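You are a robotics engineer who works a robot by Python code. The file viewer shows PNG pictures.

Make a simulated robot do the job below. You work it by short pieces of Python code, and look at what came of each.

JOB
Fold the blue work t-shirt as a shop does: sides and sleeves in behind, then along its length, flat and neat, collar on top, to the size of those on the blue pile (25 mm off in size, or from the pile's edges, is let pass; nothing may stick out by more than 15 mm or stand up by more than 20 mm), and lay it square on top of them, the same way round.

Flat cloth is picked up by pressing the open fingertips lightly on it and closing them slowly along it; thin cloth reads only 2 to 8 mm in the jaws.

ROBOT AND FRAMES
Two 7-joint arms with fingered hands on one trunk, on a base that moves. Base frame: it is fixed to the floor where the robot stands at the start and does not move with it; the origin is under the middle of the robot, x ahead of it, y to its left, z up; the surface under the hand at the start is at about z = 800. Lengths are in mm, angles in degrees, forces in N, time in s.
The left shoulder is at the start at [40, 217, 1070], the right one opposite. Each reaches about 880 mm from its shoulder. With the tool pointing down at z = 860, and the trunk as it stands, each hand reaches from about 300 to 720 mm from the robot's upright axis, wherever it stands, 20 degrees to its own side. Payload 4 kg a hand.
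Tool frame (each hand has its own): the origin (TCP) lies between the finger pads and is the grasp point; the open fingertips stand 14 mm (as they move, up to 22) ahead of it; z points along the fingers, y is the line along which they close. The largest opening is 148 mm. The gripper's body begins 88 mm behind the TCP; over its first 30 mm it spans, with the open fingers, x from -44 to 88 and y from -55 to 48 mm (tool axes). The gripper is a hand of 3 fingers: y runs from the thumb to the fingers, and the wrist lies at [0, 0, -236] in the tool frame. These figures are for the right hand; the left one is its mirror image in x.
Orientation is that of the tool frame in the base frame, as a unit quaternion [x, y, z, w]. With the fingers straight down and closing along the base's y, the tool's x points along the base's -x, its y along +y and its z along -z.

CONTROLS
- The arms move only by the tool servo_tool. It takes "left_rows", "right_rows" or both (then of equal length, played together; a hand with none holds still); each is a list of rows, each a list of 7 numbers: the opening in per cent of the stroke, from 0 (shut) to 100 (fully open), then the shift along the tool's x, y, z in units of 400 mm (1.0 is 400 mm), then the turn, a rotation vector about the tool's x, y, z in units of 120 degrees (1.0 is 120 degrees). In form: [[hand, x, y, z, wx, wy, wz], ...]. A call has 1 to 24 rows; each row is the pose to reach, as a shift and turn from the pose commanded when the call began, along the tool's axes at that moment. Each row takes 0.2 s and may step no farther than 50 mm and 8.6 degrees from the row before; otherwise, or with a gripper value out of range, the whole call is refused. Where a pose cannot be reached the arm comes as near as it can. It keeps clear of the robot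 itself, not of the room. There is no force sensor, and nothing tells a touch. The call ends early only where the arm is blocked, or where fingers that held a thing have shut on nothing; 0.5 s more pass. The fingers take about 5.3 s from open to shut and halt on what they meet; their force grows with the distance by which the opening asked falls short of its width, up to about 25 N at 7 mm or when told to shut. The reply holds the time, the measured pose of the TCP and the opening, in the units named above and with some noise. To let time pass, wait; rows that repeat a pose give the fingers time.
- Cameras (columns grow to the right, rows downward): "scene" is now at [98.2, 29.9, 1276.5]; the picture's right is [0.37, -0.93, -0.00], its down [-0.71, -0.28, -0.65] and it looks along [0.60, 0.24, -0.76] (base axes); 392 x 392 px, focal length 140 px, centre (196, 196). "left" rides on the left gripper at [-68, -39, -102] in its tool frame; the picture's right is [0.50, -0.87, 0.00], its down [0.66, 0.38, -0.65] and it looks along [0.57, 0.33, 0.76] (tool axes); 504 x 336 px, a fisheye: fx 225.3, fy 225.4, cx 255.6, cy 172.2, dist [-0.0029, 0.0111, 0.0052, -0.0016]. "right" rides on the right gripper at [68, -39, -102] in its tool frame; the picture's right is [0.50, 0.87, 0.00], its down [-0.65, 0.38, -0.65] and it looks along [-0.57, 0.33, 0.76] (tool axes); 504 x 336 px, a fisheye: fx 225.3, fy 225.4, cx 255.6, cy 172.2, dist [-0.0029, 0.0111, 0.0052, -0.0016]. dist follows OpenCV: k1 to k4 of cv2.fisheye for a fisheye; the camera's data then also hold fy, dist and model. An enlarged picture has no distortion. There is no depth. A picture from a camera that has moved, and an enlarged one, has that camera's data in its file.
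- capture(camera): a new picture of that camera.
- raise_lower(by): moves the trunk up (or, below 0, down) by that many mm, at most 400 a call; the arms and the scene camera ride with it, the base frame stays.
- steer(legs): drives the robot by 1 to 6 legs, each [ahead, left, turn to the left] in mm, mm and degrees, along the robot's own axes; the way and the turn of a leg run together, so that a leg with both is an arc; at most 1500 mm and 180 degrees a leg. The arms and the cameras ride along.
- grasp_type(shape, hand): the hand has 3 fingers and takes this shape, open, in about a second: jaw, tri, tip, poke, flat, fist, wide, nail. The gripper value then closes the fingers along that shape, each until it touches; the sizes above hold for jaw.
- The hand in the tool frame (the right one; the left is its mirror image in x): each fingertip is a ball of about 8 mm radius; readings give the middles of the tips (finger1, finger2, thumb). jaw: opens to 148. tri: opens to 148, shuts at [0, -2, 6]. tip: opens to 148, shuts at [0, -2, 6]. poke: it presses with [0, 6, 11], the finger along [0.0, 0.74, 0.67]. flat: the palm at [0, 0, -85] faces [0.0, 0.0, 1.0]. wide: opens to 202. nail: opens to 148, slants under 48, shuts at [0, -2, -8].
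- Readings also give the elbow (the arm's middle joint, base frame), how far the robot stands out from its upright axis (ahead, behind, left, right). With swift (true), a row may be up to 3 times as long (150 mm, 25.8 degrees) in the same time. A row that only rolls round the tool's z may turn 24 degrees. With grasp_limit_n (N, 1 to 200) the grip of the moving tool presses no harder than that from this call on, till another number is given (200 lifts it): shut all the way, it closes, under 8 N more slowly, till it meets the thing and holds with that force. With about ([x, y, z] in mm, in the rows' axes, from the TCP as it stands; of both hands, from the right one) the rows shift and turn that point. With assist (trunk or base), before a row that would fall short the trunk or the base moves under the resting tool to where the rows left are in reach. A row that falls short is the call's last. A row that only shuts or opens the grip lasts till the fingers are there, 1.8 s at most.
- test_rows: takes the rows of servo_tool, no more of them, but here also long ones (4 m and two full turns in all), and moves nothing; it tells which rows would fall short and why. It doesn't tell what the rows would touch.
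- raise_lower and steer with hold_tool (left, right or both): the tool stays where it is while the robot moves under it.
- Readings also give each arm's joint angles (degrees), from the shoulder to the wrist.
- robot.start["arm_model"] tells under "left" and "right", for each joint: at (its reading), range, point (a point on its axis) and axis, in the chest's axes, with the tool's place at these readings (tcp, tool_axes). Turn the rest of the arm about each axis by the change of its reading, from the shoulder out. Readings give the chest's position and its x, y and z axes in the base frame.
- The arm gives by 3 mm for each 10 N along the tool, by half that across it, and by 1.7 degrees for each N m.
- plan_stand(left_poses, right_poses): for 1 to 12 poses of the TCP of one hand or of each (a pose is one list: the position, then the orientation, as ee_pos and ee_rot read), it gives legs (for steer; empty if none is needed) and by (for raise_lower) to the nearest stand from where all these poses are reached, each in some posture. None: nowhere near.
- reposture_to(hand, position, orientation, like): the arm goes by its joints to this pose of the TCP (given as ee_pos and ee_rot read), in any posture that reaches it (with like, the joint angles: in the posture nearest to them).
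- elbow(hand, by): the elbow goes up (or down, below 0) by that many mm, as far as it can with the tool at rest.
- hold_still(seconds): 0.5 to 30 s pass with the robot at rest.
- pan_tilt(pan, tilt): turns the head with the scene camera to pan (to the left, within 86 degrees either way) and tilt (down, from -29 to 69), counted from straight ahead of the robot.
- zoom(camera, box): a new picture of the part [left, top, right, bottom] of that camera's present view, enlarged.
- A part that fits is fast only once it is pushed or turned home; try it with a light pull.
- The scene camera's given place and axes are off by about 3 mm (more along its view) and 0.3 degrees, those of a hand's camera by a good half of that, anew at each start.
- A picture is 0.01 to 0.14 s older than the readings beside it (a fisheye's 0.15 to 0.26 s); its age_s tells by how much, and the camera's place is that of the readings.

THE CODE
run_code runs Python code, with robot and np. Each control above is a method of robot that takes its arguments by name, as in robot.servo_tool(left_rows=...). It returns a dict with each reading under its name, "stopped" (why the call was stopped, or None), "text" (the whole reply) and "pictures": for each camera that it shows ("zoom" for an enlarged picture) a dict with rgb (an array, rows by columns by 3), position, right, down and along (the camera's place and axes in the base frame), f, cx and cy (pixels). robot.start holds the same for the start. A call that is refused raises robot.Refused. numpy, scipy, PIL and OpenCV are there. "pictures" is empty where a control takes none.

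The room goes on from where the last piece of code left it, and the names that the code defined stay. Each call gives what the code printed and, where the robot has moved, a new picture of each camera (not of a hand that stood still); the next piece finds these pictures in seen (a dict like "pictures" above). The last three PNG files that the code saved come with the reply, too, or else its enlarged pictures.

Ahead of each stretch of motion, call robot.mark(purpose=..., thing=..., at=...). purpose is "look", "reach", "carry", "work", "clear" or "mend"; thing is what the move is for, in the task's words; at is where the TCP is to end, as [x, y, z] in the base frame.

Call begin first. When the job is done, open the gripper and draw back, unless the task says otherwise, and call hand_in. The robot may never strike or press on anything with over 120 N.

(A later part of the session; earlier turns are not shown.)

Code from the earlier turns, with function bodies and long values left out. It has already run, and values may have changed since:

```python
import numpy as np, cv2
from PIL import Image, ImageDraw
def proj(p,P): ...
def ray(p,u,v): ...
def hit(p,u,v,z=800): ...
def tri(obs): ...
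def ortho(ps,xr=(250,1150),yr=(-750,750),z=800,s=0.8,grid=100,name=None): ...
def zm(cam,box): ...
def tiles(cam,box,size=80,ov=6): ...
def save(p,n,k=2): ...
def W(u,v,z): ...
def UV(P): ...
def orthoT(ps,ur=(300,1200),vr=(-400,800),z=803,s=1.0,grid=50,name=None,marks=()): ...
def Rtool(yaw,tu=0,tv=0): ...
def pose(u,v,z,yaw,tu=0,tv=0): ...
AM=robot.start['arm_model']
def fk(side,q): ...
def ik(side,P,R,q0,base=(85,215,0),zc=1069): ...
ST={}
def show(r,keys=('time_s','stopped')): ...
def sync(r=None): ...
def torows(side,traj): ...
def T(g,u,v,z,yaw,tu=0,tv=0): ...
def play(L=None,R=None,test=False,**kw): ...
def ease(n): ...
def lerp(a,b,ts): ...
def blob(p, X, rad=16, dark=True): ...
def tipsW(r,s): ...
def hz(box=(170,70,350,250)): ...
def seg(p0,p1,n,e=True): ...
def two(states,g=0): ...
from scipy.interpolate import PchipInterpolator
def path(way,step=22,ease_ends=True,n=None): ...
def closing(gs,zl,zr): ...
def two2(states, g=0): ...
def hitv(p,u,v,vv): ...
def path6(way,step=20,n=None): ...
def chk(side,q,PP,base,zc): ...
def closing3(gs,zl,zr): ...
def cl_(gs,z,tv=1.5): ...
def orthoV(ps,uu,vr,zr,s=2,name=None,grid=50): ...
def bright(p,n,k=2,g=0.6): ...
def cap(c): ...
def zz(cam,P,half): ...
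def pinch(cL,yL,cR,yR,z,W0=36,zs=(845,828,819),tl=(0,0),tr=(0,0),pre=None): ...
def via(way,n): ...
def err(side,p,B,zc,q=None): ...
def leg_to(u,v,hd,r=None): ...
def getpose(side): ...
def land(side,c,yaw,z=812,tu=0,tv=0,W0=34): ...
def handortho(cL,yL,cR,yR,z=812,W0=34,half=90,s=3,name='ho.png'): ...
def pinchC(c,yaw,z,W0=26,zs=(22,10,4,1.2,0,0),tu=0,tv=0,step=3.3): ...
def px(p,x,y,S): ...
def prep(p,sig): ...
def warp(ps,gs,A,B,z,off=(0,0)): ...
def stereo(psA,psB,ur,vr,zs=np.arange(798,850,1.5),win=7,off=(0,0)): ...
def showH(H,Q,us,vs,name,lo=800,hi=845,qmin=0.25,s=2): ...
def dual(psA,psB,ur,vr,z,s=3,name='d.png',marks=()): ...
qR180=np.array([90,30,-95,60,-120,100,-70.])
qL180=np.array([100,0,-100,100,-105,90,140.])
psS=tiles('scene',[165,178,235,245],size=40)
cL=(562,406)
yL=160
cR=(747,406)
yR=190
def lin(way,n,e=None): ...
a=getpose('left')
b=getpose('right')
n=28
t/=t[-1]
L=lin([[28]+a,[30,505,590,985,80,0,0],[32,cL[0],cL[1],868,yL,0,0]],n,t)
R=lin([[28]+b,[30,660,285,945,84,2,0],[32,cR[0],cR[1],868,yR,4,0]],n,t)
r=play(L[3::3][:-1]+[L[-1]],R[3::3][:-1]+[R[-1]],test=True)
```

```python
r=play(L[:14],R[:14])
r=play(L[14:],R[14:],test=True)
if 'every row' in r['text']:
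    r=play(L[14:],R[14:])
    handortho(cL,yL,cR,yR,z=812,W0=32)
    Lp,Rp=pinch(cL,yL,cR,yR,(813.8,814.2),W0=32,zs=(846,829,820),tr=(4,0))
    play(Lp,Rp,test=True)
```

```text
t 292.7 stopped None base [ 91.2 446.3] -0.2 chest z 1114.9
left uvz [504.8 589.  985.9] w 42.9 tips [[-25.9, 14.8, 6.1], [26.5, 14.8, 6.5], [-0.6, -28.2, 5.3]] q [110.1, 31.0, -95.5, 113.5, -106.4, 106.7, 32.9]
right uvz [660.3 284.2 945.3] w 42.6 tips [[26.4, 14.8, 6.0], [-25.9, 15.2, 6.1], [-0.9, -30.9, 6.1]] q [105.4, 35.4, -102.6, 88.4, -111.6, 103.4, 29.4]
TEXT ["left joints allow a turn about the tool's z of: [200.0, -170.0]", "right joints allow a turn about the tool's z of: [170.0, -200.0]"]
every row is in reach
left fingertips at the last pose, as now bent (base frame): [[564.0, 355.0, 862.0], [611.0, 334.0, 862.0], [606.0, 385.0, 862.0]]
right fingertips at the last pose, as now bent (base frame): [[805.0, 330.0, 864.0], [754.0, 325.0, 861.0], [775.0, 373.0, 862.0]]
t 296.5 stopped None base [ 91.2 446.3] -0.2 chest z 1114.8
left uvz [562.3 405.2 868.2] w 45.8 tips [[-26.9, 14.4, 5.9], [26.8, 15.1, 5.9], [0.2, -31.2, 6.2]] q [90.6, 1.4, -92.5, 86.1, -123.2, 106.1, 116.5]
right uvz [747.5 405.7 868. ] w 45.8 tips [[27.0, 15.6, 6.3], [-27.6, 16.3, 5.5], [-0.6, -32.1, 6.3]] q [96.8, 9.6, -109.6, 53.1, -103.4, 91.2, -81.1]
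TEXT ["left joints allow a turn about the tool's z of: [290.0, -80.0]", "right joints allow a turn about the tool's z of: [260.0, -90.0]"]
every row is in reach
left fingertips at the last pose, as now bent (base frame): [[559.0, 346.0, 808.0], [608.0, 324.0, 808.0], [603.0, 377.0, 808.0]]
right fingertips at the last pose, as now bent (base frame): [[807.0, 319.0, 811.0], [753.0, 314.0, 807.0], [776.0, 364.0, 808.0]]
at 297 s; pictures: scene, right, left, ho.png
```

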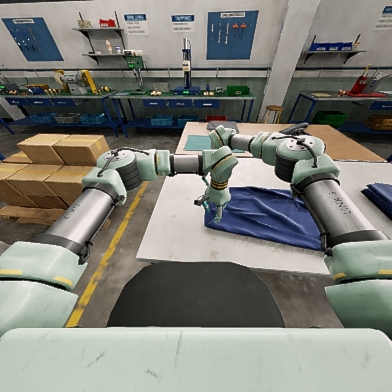

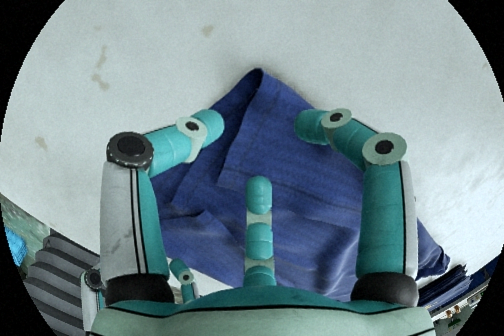

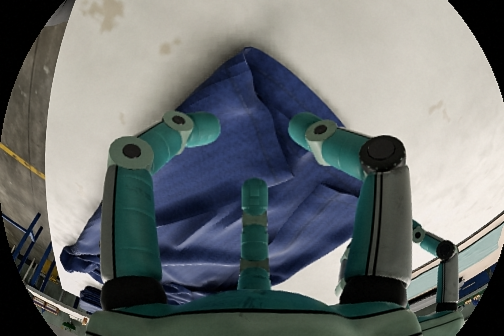

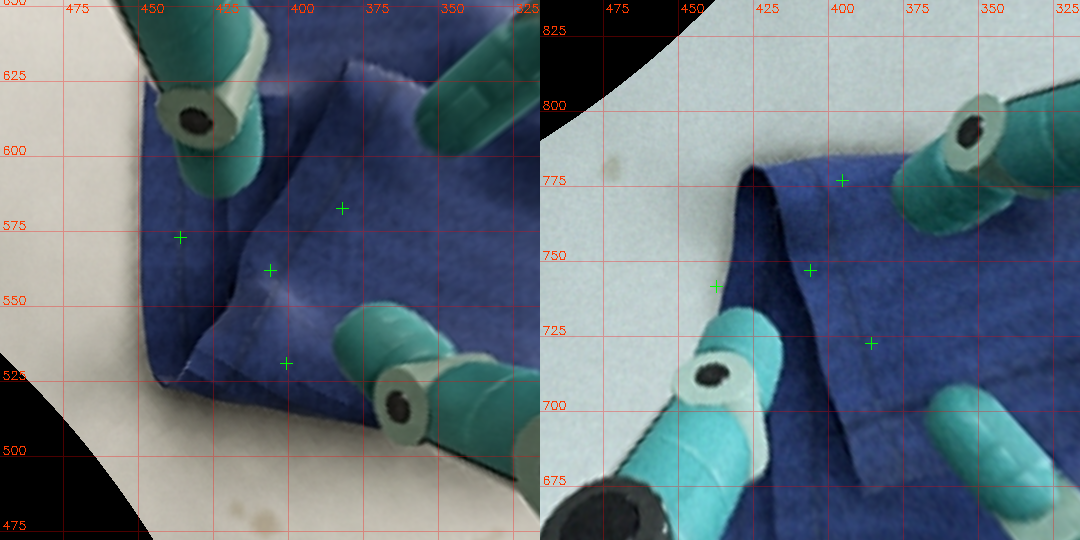

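```python
cL=(562,409); cR=(747,410)
Lp,Rp=pinch(cL,yL,cR,yR,(813.8,814.0),W0=33,zs=(846,829,820),tr=(4,0))
r=play(Lp,Rp)
hz()
if not r['stopped']:
    robot.mark(purpose="mend", thing="blue work t-shirt: lift by the hem so that the sleeves hang out", at=[float(x) for x in W(562,300,1300)])
    a=getpose('left'); b=getpose('right')
    L=via([[0]+a,[0,a[0],a[1]-4,860,170,0,0],[0,a[0],a[1]-30,935,178,0,0]],8)
    R=via([[0]+b,[0,b[0],b[1]-4,860,186,5,0],[0,b[0]-2,b[1]-33,935,182,8,0]],8)
    r=play(L,R)
    z=zm('scene',[170,140,300,270]); save(z,'z.png',2)
```

```text
t 300.3 stopped None base [ 91.2 446.3] -0.2 chest z 1114.9
left uvz [559.6 398.8 815.9] w 17.9 tips [[-8.4, 4.1, 2.1], [9.5, 3.8, 2.1], [-0.5, -9.9, 2.0]] q [85.2, 0.2, -94.9, 84.5, -126.5, 102.1, 118.5]
right uvz [749.8 399.4 816.3] w 9.6 tips [[8.7, 5.7, 5.5], [-11.2, 4.6, 4.0], [0.3, -7.5, 3.9]] q [91.6, 9.5, -109.8, 51.1, -104.3, 86.4, -80.2]
TEXT ["left joints allow a turn about the tool's z of: [290.0, -70.0]", "right joints allow a turn about the tool's z of: [260.0, -90.0]"]
Traceback (most recent call last):
  File "code124", line 10, in <module>
    r=play(L,R)
  File "code13", line 21, in play
    r=robot.servo_tool(**a,**kw)
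Refused: row 1 steps farther than a row can; nothing moved
at 301 s; pictures: scene, right, left, hz.png
```

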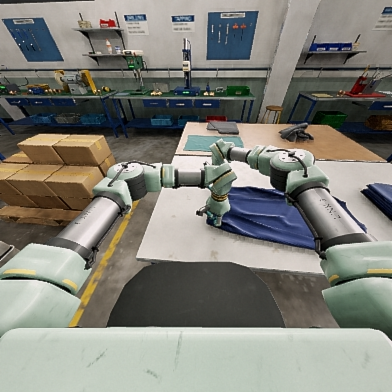

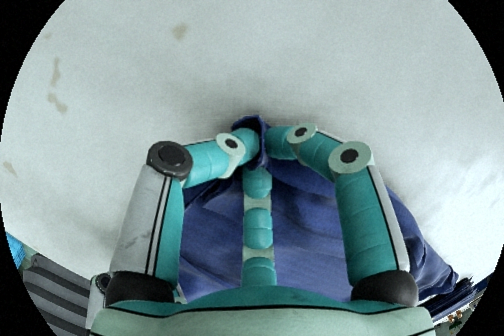

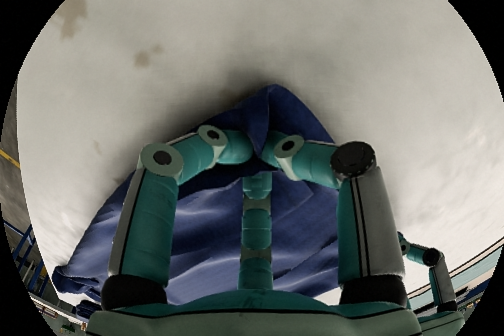

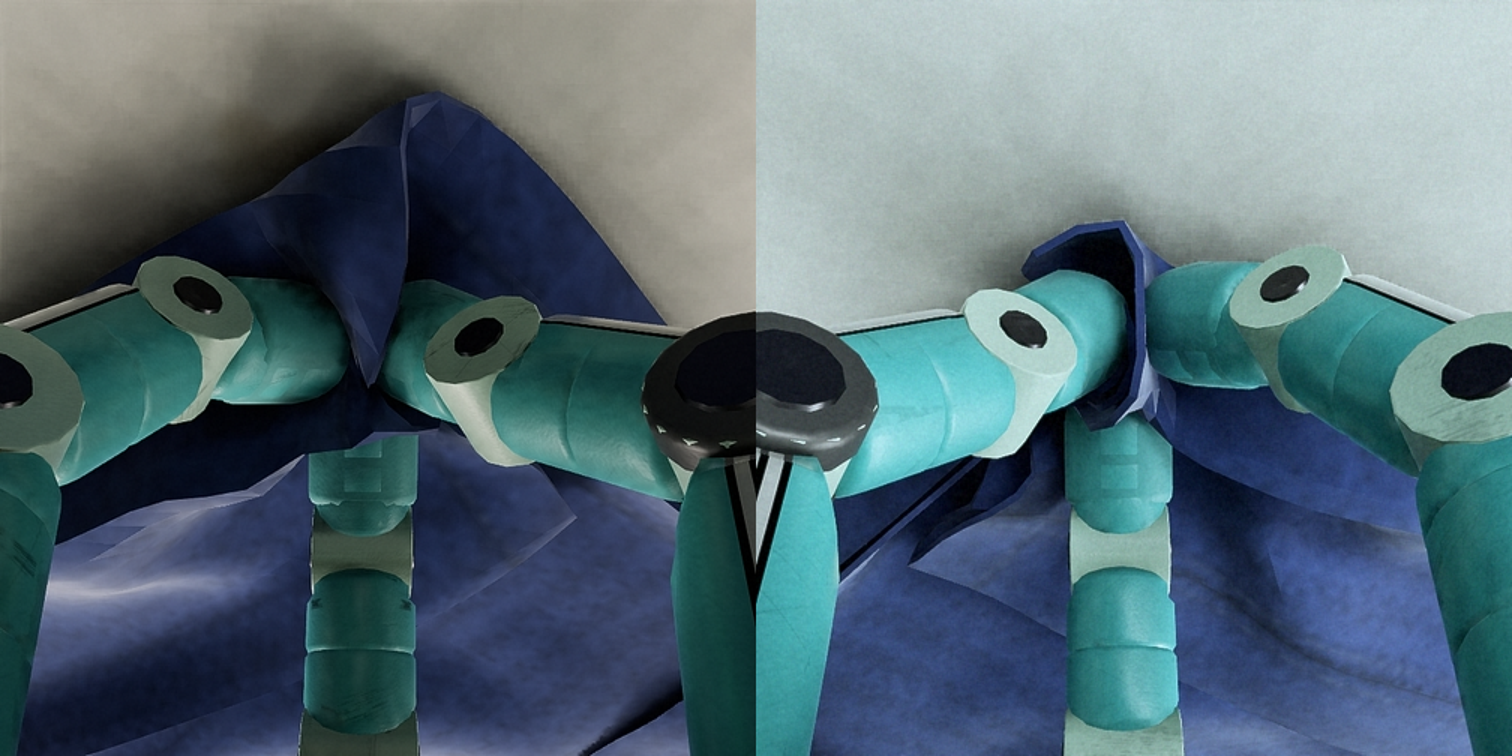

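```python
_gp=getpose
def getpose(side,ref=60):
    p=_gp(side); p[3]=(p[3]-ref+180)%360-180+ref; return p
a=getpose('left',180); b=getpose('right',180)
L=via([[0]+a,[0,a[0],a[1]-4,860,168,0,0],[0,a[0],a[1]-30,935,176,0,0]],8)
R=via([[0]+b,[0,b[0],b[1]-4,860,187,5,0],[0,b[0]-2,b[1]-31,935,184,8,0]],8)
r=play(L,R)
z=zm('scene',[170,140,300,270]); save(z,'z.png',2)
hz((120,20,390,290))
```

```text
t 302.7 stopped None base [ 91.1 446.3] -0.2 chest z 1114.8
left uvz [559.  367.7 935.2] w 16.9 tips [[-8.4, 4.1, 2.1], [8.7, 3.0, 3.0], [-0.4, -9.8, 2.8]] q [96.6, -4.3, -88.0, 79.9, -121.1, 113.0, 128.8]
right uvz [747.9 366.9 935.4] w 9.4 tips [[8.7, 5.7, 5.5], [-11.0, 6.2, 4.1], [0.2, -7.4, 4.2]] q [104.6, 17.1, -109.5, 63.7, -104.5, 92.4, -72.8]
TEXT ["left joints allow a turn about the tool's z of: [300.0, -60.0]", "right joints allow a turn about the tool's z of: [270.0, -90.0]"]
at 303 s; pictures: scene, right, left, z.png, hz.png
```

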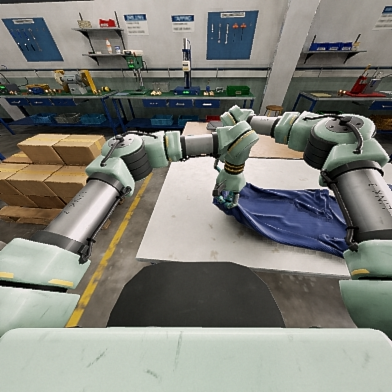

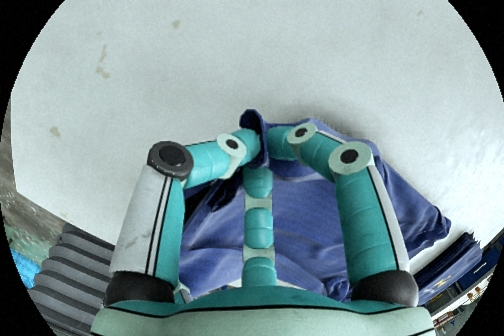

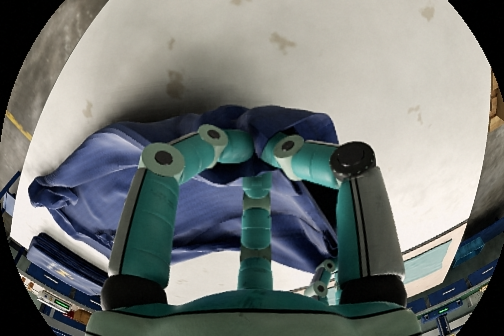

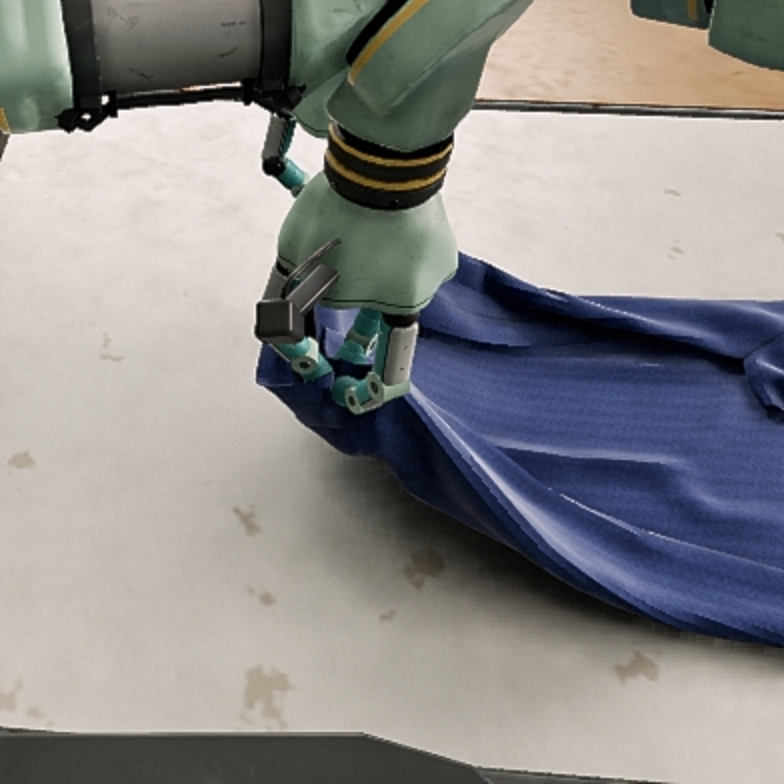

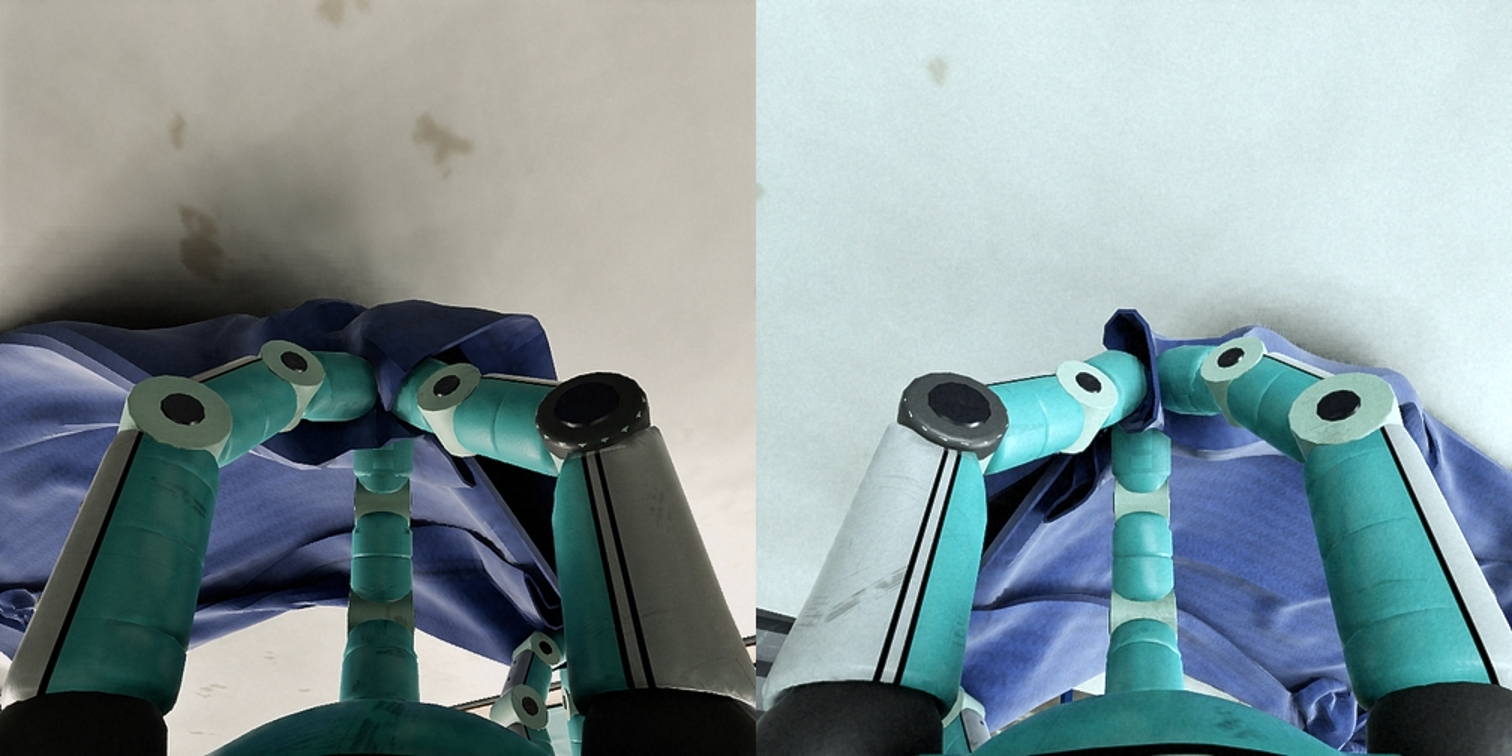

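```python
a=getpose('left',180); b=getpose('right',180)
for tuL,tuR,tvL,tvR in ((15,25,-30,-10),(20,30,-30,-15),(25,35,-25,-15)):
    L=via([[0]+a,[0,556,300,1100,178,tuL*0.4,tvL*0.6],[0,552,265,1330,180,tuL,tvL]],14)
    R=via([[0]+b,[0,745,300,1100,182,8+(tuR-8)*0.4,tvR*0.6],[0,741,265,1330,180,tuR,tvR]],14)
    r=play(L,R,test=True)
    if 'every row' in r['text']: print(tuL,tuR,tvL,tvR); break
```

```text
left hand would fall short: row 13, 14 (row 13: the arm would meet the other arm; short by 23.0 mm and 1.0 degrees; another posture of the arm reaches the last pose; with assist the robot looks for a place from which the rows are in reach)
right hand would fall short: row 13, 14 (row 13: the arm would meet the other arm; short by 12.0 mm and 1.0 degrees; the last pose is in reach with the trunk moved by 100.0 mm; with assist the robot looks for a place from which the rows are in reach)
left fingertips at the last pose, as now bent (base frame): [[564.0, 213.0, 1329.0], [581.0, 214.0, 1331.0], [573.0, 225.0, 1323.0]]
right fingertips at the last pose, as now bent (base frame): [[770.0, 195.0, 1331.0], [751.0, 196.0, 1323.0], [762.0, 208.0, 1325.0]]
left hand would fall short: row 13, 14 (row 13: the arm would meet the other arm; short by 4.0 mm and 0.0 degrees; another posture of the arm reaches the last pose; with assist the robot looks for a place from which the rows are in reach)
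left fingertips at the last pose, as now bent (base frame): [[565.0, 213.0, 1328.0], [581.0, 215.0, 1332.0], [573.0, 225.0, 1323.0]]
right fingertips at the last pose, as now bent (base frame): [[770.0, 196.0, 1332.0], [752.0, 195.0, 1323.0], [763.0, 208.0, 1325.0]]
left hand would fall short: row 14 (row 14: the arm would meet the other arm; short by 15.0 mm and 1.0 degrees; another posture of the arm reaches the last pose; with assist the robot looks for a place from which the rows are in reach)
left fingertips at the last pose, as now bent (base frame): [[565.0, 213.0, 1327.0], [581.0, 215.0, 1332.0], [574.0, 226.0, 1324.0]]
right fingertips at the last pose, as now bent (base frame): [[770.0, 196.0, 1333.0], [753.0, 195.0, 1323.0], [763.0, 208.0, 1325.0]]
at 303 s; pictures: scene
```

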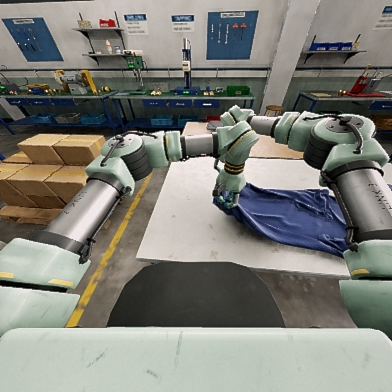

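```python
for tuL,tuR,tvL,tvR in ((15,22,-32,12),(18,25,-32,5),(20,30,-35,10),(25,35,-35,10)):
    L=via([[0]+a,[0,556,300,1100,178,tuL*0.4,tvL*0.6],[0,552,265,1330,180,tuL,tvL]],14)
    R=via([[0]+b,[0,745,300,1100,182,8+(tuR-8)*0.4,tvR*0.6],[0,741,265,1330,180,tuR,tvR]],14)
    r=play(L,R,test=True)
    if 'every row' in r['text']: print(tuL,tuR,tvL,tvR); break
if 'every row' in r['text']:
    r=play(L,R)
    r=robot.raise_lower(by=215); show(r); sync()
    p=cap('scene'); save(p,'s.png',2)
```

```text
left hand would fall short: row 14 (row 14: the arm would meet the other arm; short by 12.0 mm and 1.0 degrees; another posture of the arm reaches the last pose; with assist the robot looks for a place from which the rows are in reach)
right hand would fall short: row 13, 14 (row 13: the arm is stretched; short by 16.0 mm and 1.0 degrees; the last pose is in reach with the trunk moved by 150.0 mm; with assist the robot looks for a place from which the rows are in reach)
left fingertips at the last pose, as now bent (base frame): [[564.0, 213.0, 1329.0], [581.0, 215.0, 1331.0], [573.0, 225.0, 1322.0]]
right fingertips at the last pose, as now bent (base frame): [[770.0, 196.0, 1328.0], [751.0, 199.0, 1321.0], [762.0, 210.0, 1328.0]]
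right hand would fall short: row 14 (row 14: the arm is stretched; short by 17.0 mm and 1.0 degrees; the last pose is in reach with the trunk moved by 100.0 mm; with assist the robot looks for a place from which the rows are in reach)
left fingertips at the last pose, as now bent (base frame): [[564.0, 213.0, 1329.0], [581.0, 215.0, 1332.0], [573.0, 225.0, 1322.0]]
right fingertips at the last pose, as now bent (base frame): [[770.0, 196.0, 1329.0], [751.0, 198.0, 1321.0], [762.0, 209.0, 1327.0]]
every row is in reach
left fingertips at the last pose, as now bent (base frame): [[564.0, 213.0, 1329.0], [581.0, 215.0, 1332.0], [573.0, 225.0, 1322.0]]
right fingertips at the last pose, as now bent (base frame): [[770.0, 196.0, 1329.0], [752.0, 199.0, 1320.0], [763.0, 210.0, 1328.0]]
20 30 -35 10
t 307.3 stopped None base [ 91.1 446.3] -0.2 chest z 1114.8
left uvz [ 552.3  264.7 1330.4] w 16.4 tips [[-8.5, 4.5, 3.1], [8.7, 3.0, 3.0], [-0.4, -9.8, 2.8]] q [126.5, -9.7, -59.3, 56.3, -115.5, 107.5, 136.6]
right uvz [ 740.7  264.6 1330.2] w 9.4 tips [[8.6, 6.2, 4.4], [-11.0, 6.2, 4.1], [0.2, -7.4, 4.2]] q [137.1, 18.9, -109.2, 37.2, -100.8, 112.6, -101.2]
TEXT ["left joints allow a turn about the tool's z of: [310.0, -40.0]", "right joints allow a turn about the tool's z of: [280.0, -70.0]"]
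t 310.7 stopped None base [ 91.2 446.3] -0.2 chest z 1329.6
left uvz [ 552.7  265.2 1544.3] w 16.4 tips [[-8.5, 4.5, 3.1], [8.7, 3.0, 3.0], [-0.4, -9.8, 2.8]] q [125.9, -9.9, -57.9, 56.6, -117.5, 109.0, 136.2]
right uvz [ 742.2  264.3 1544.2] w 9.4 tips [[8.6, 6.2, 4.4], [-11.0, 6.2, 4.1], [0.2, -7.4, 4.2]] q [136.9, 19.1, -108.1, 37.6, -101.8, 112.8, -100.9]
at 311 s; pictures: scene, right, left, s.png
```

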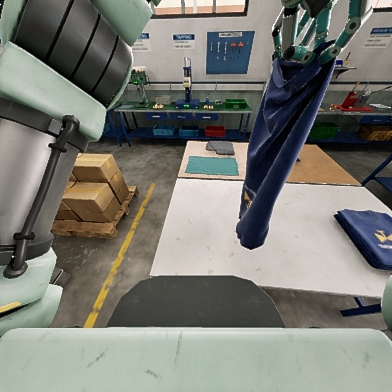

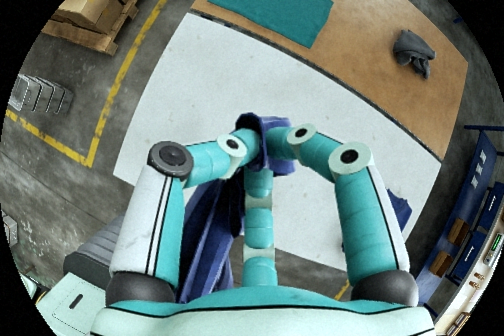

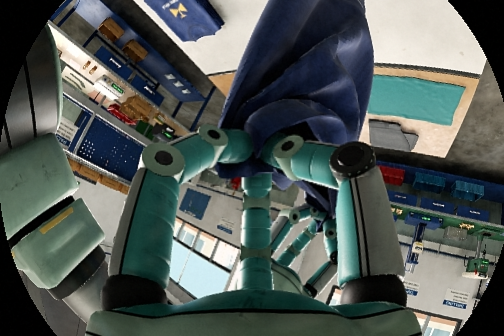

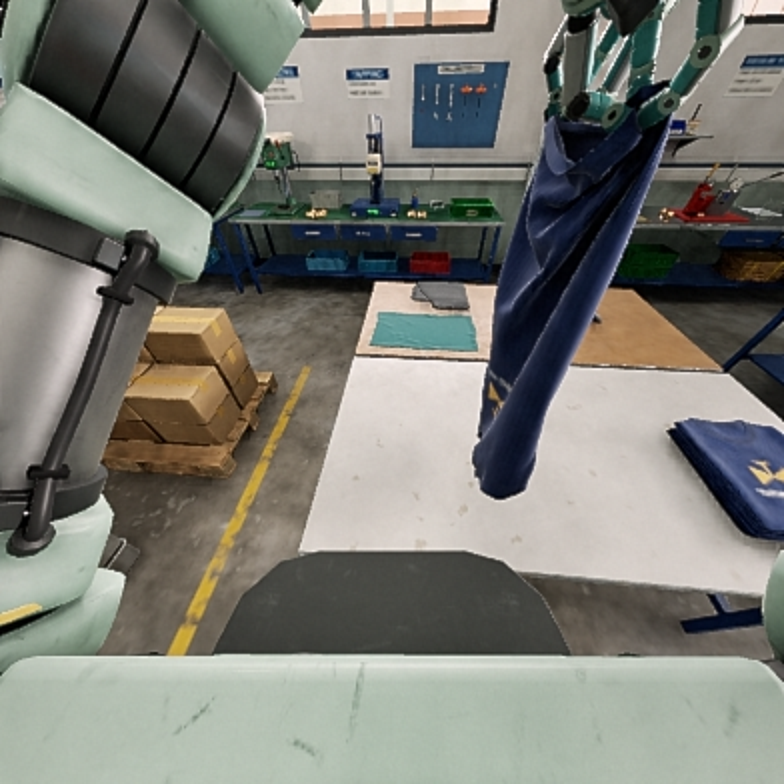

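```python
z=zm('scene',[205,160,300,255]); save(z,'z.png',2)
z=zm('scene',[200,30,380,210]); save(z,'z2.png',2)
pl=zm('left',[190,0,390,200]); pr=zm('right',[130,150,310,330])
Image.fromarray(np.concatenate([pl['rgb'],pr['rgb']],1)).resize((1512,756),Image.LANCZOS).save('lr.png')
```

```text
at 312 s; pictures: z.png, z2.png, lr.png
```

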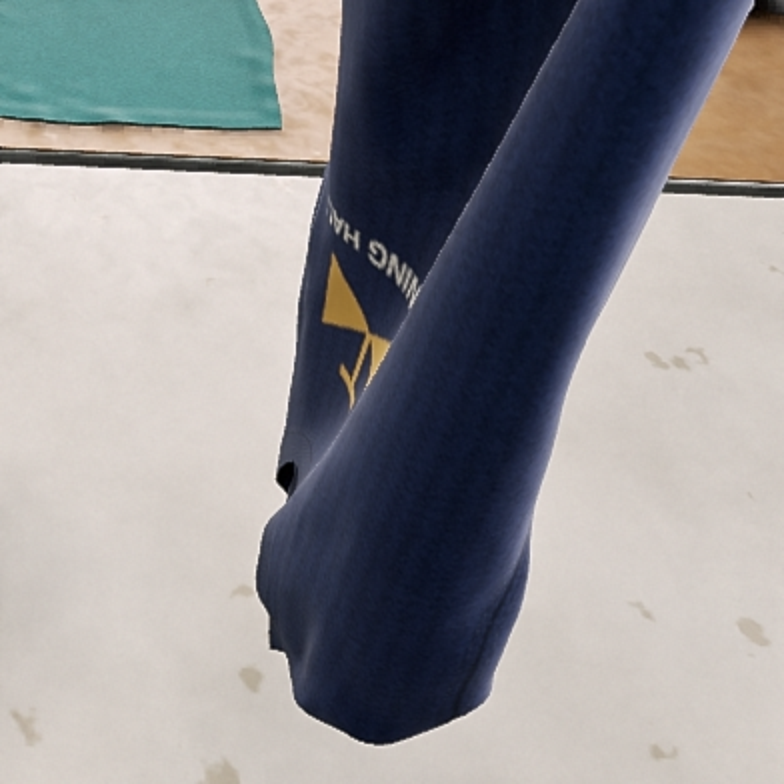

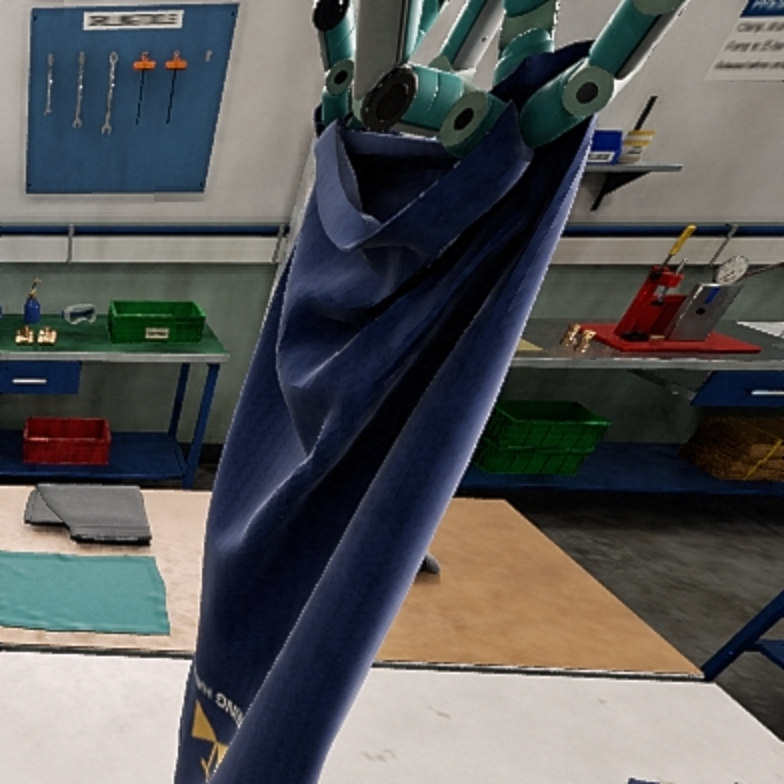

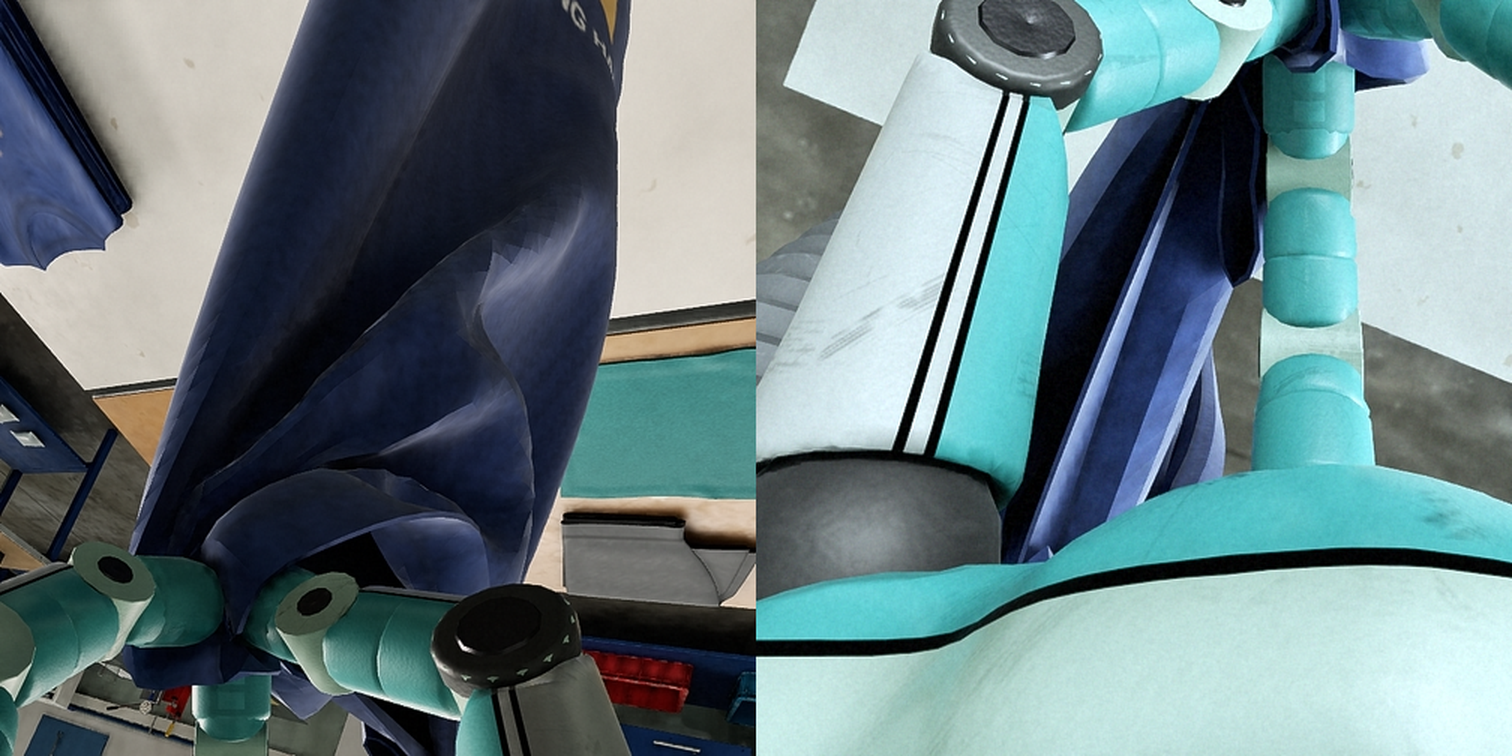

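```python
robot.mark(purpose="mend", thing="blue work t-shirt: lay it down collar first, face down", at=[float(x) for x in W(555,270,1100)])
r=robot.steer(legs=[leg_to(88,40,4.5)]); show(r); sync()
z=zm('scene',[205,160,300,255]); save(z,'z.png',2)
a=getpose('left',180); b=getpose('right',180); print(np.round(a,1),np.round(b,1))
v0=a[1]
wayL=[[0]+a,[0,a[0]+1,v0+80,1478,180,12,-28],[0,a[0]+2,v0+240,1300,180,4,-15],[0,a[0]+2,v0+400,1120,180,0,-2]]
wayR=[[0]+b,[0,b[0]+2,v0+80,1478,180,27,14],[0,b[0]+5,v0+240,1300,180,18,20],[0,b[0]+5,v0+400,1120,180,20,25]]
L=via(wayL,24); R=via(wayR,24)
r=play(L,R,test=True)
```

```text
t 315.8 stopped None base [92.7 24.7] 1.4 chest z 1329.5
left uvz [ 562.7 -142.5 1545.3] w 16.4 tips [[-8.5, 4.5, 3.1], [8.7, 3.0, 3.0], [-0.4, -9.8, 2.8]] q [126.0, -9.9, -57.9, 56.4, -117.5, 109.0, 136.1]
right uvz [ 751.7 -137.5 1545.3] w 9.4 tips [[8.6, 6.2, 4.4], [-11.0, 6.2, 4.1], [0.2, -7.4, 4.2]] q [136.9, 18.8, -108.2, 37.0, -101.8, 113.1, -101.2]
[ 562.7 -142.5 1545.3  181.4   21.   -34.5] [ 751.7 -137.5 1545.3  181.9   29.6   10.9]
every row is in reach
left fingertips at the last pose, as now bent (base frame): [[575.0, 205.0, 1116.0], [592.0, 205.0, 1116.0], [585.0, 219.0, 1116.0]]
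right fingertips at the last pose, as now bent (base frame): [[785.0, 189.0, 1116.0], [767.0, 193.0, 1110.0], [778.0, 202.0, 1119.0]]
at 316 s; pictures: scene, right, left, z.png
```

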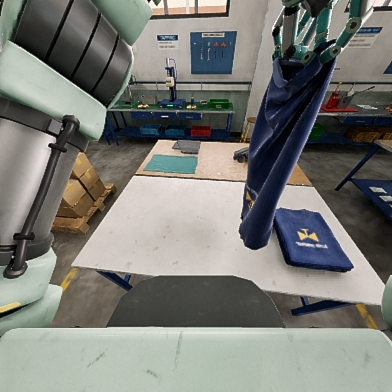

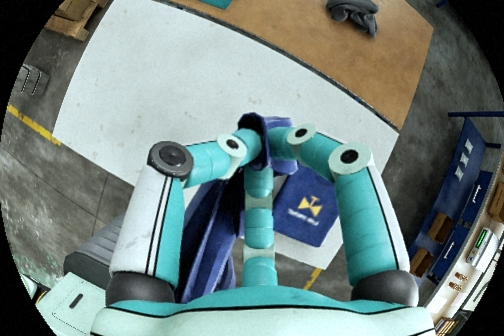

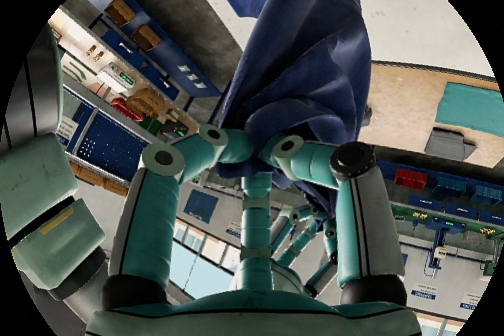

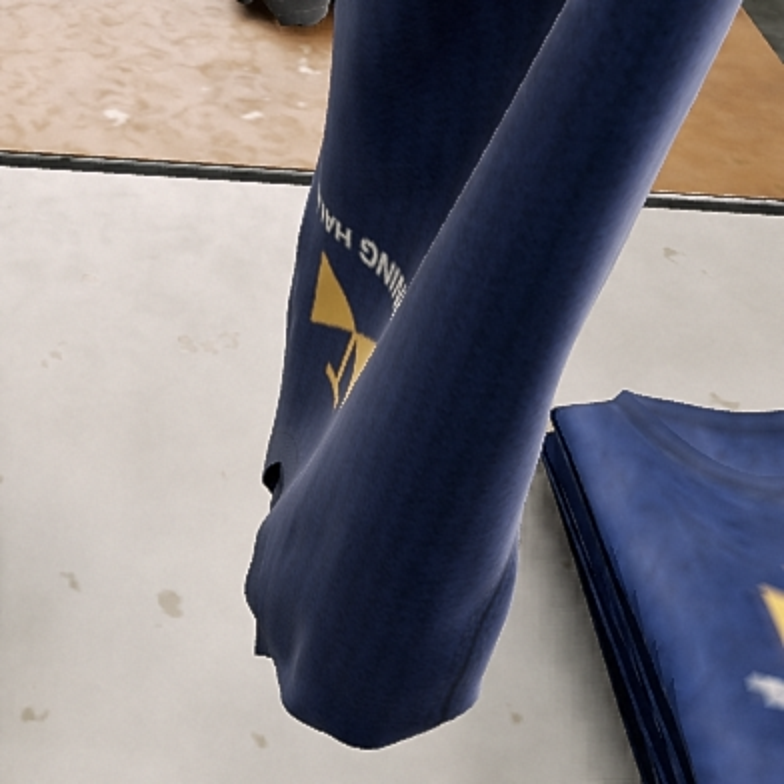

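```python
r=play(L,R)
p=cap('scene'); save(p,'s.png',2)
z=zm('scene',[130,140,260,270]); save(z,'z.png',2)
psS=tiles('scene',[130,170,260,260],size=50)
orthoT(psS,ur=(380,920),vr=(-250,330),z=810,s=1.6,name='o.png')
```

```text
t 324.9 stopped None base [92.7 24.8] 1.4 chest z 1328.9
left uvz [ 564.   255.9 1119.5] w 16.4 tips [[-8.5, 4.5, 3.1], [8.7, 3.0, 3.0], [-0.4, -9.8, 2.8]] q [91.2, 39.4, -86.3, 104.6, -124.1, 112.5, 112.4]
right uvz [ 757.2  256.5 1119.8] w 9.4 tips [[8.6, 6.2, 4.4], [-11.0, 6.2, 4.1], [0.2, -7.4, 4.2]] q [92.1, -8.7, -97.0, 45.1, -107.9, 64.6, -41.0]
TEXT ["left joints allow a turn about the tool's z of: [290.0, -90.0]", "right joints allow a turn about the tool's z of: [220.0, -130.0]"]
at 326 s; pictures: scene, right, left, s.png, z.png, o.png
```

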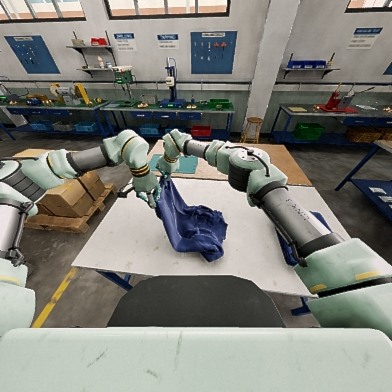

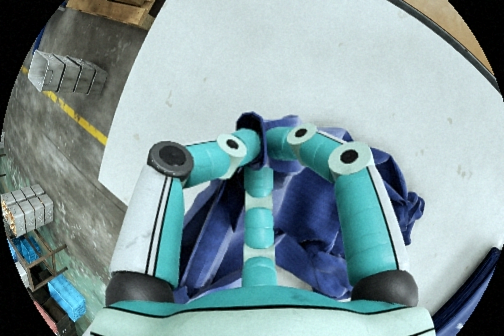

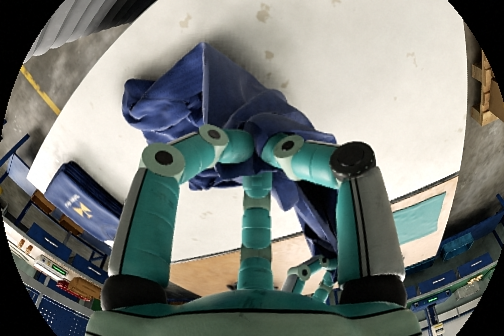

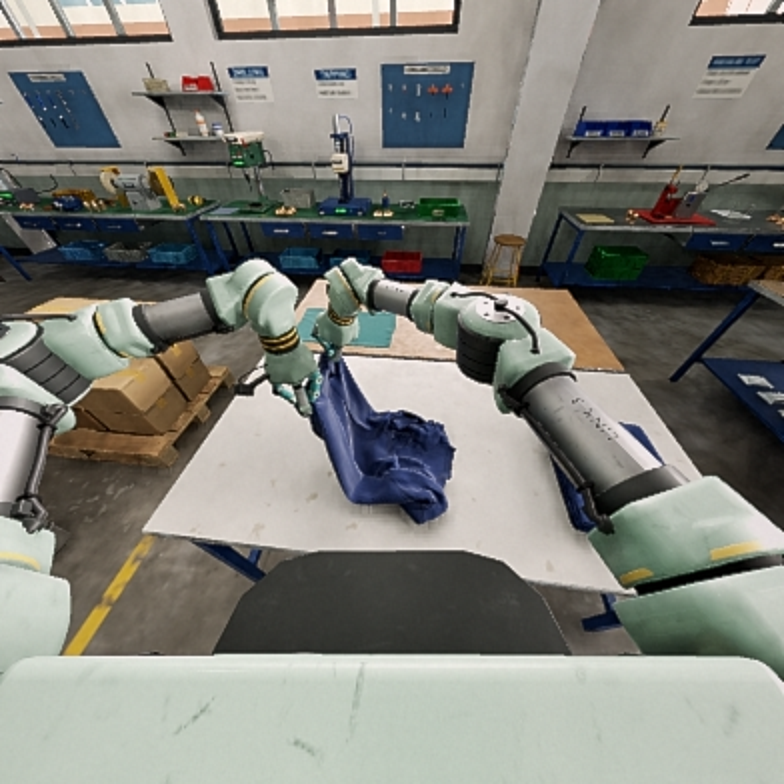

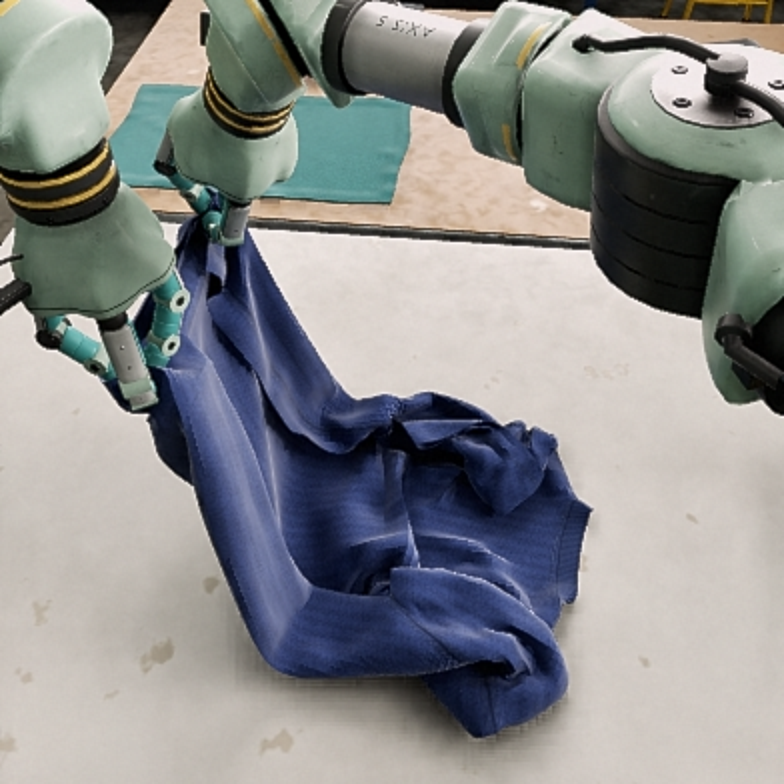

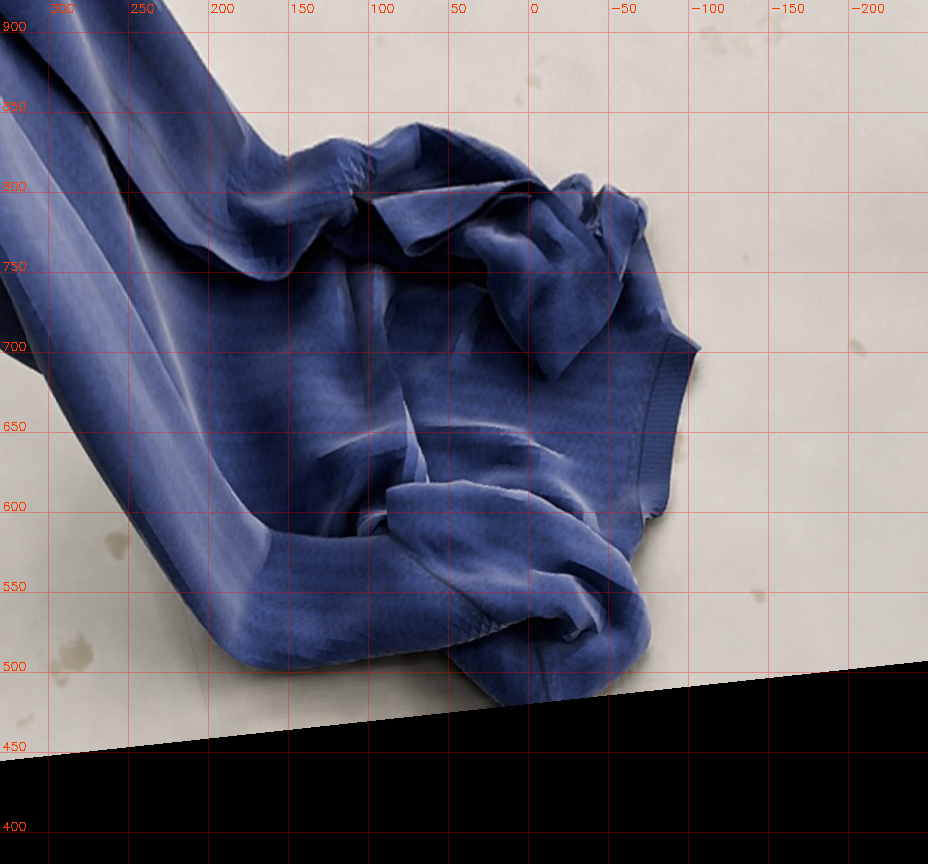

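```python
robot.mark(purpose="mend", thing="blue work t-shirt: lay the hem down to take it by its side seams", at=[float(x) for x in W(565,565,828)])
r=robot.steer(legs=[leg_to(88,425,8)],hold_tool="both"); show(r); sync()
a=getpose('left',180); b=getpose('right',180); print(np.round(a,1),np.round(b,1))
L=via([[0]+a,[0,560,420,985,178,0,0],[0,555,570,830,175,0,5]],16)
R=via([[0]+b,[0,752,420,985,182,16,18],[0,747,570,830,185,18,18]],16)
r=play(L,R,test=True)
```

```text
t 333.6 stopped None base [ 89.1 379.8] 3.8 chest z 1328.9
left uvz [ 563.5  257.  1119. ] w 16.4 tips [[-8.5, 4.5, 3.1], [8.7, 3.0, 3.0], [-0.4, -9.8, 2.8]] q [91.1, -15.3, -85.8, 67.9, -126.9, 112.3, 128.9]
right uvz [ 755.3  259.6 1119.7] w 9.4 tips [[8.6, 6.2, 4.4], [-9.9, 6.2, 3.6], [0.2, -7.4, 4.2]] q [94.2, 45.7, -97.9, 87.5, -103.8, 62.7, -53.4]
[ 563.5  257.  1119.   180.9   -0.    -2. ] [ 755.3  259.6 1119.7  180.7   19.6   25.3]
right hand would fall short: row 14, 15, 16 (row 14: the arm is stretched; short by 12.0 mm and 0.0 degrees; the last pose is in reach with the trunk moved by -150.0 mm; with assist the robot looks for a place from which the rows are in reach)
left fingertips at the last pose, as now bent (base frame): [[592.0, 522.0, 826.0], [609.0, 520.0, 826.0], [602.0, 534.0, 827.0]]
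right fingertips at the last pose, as now bent (base frame): [[801.0, 504.0, 826.0], [784.0, 506.0, 821.0], [793.0, 517.0, 828.0]]
at 334 s; pictures: scene
```

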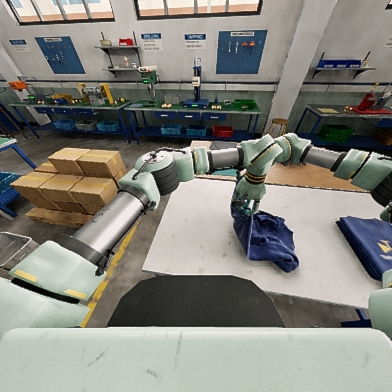

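```python
L=via([[0]+a,[0,545,420,985,178,0,0],[0,520,565,830,175,0,5]],16)
R=via([[0]+b,[0,737,420,985,182,18,20],[0,712,565,830,185,20,22]],16)
L+=[T(g,520,565,826,175,0,5) for g in (8,12,16,20,24,28,28)]
R+=[T(g,712,565,828,185,20,22) for g in (8,12,16,20,24,28,28)]
r=play(L,R,test=True)
if 'every row' in r['text']:
    r=play(L,R)
    L=via([[28,520,565,826,175,0,5],[28,519,572,875,172,0,4],[26,500,640,950,150,0,0]],12)
    R=via([[28,712,565,828,185,20,22],[28,711,568,885,183,19,20],[26,690,400,980,165,8,6],[26,680,300,1000,150,4,0]],12)
    r=play(L,R)
    psS=tiles('scene',[130,170,290,265],size=50)
    orthoT(psS,ur=(380,920),vr=(-150,680),z=812,s=1.5,name='o.png')
    z=zm('scene',[140,180,220,260]); save(z,'z.png',2)
```

```text
every row is in reach
left fingertips at the last pose, as now bent (base frame): [[556.0, 520.0, 822.0], [573.0, 518.0, 822.0], [567.0, 532.0, 823.0]]
right fingertips at the last pose, as now bent (base frame): [[766.0, 502.0, 824.0], [749.0, 504.0, 819.0], [758.0, 515.0, 827.0]]
t 342.5 stopped None base [ 89.1 379.7] 3.8 chest z 1328.9
left uvz [520.3 566.7 825.1] w 40.0 tips [[-24.5, 14.0, 5.8], [24.8, 14.1, 5.6], [0.0, -29.2, 6.2]] q [63.9, 23.9, -101.3, 89.9, -143.3, 87.7, 124.6]
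right uvz [713.2 568.  829.1] w 41.6 tips [[25.4, 14.3, 6.6], [-25.3, 13.4, 6.0], [0.1, -29.8, 5.9]] q [63.0, -8.7, -100.3, 32.0, -118.3, 41.7, -42.8]
TEXT ["left joints allow a turn about the tool's z of: [320.0, -60.0]", "right joints allow a turn about the tool's z of: [230.0, -130.0]"]
t 346.1 stopped None base [ 89.1 379.7] 3.8 chest z 1328.9
left uvz [500.4 641.3 949.1] w 38.5 tips [[-24.1, 13.4, 6.2], [24.4, 13.8, 5.6], [0.3, -27.8, 6.1]] q [78.6, 42.0, -101.4, 109.5, -131.2, 89.5, 95.5]
right uvz [ 680.6  303.  1000.5] w 39.3 tips [[23.4, 13.9, 5.8], [-23.9, 13.7, 5.9], [0.3, -26.3, 5.4]] q [91.0, 27.6, -109.2, 83.3, -114.4, 82.5, -18.9]
TEXT ["left joints allow a turn about the tool's z of: [280.0, -100.0]", "right joints allow a turn about the tool's z of: [220.0, -150.0]"]
at 346 s; pictures: scene, right, left, o.png, z.png
```

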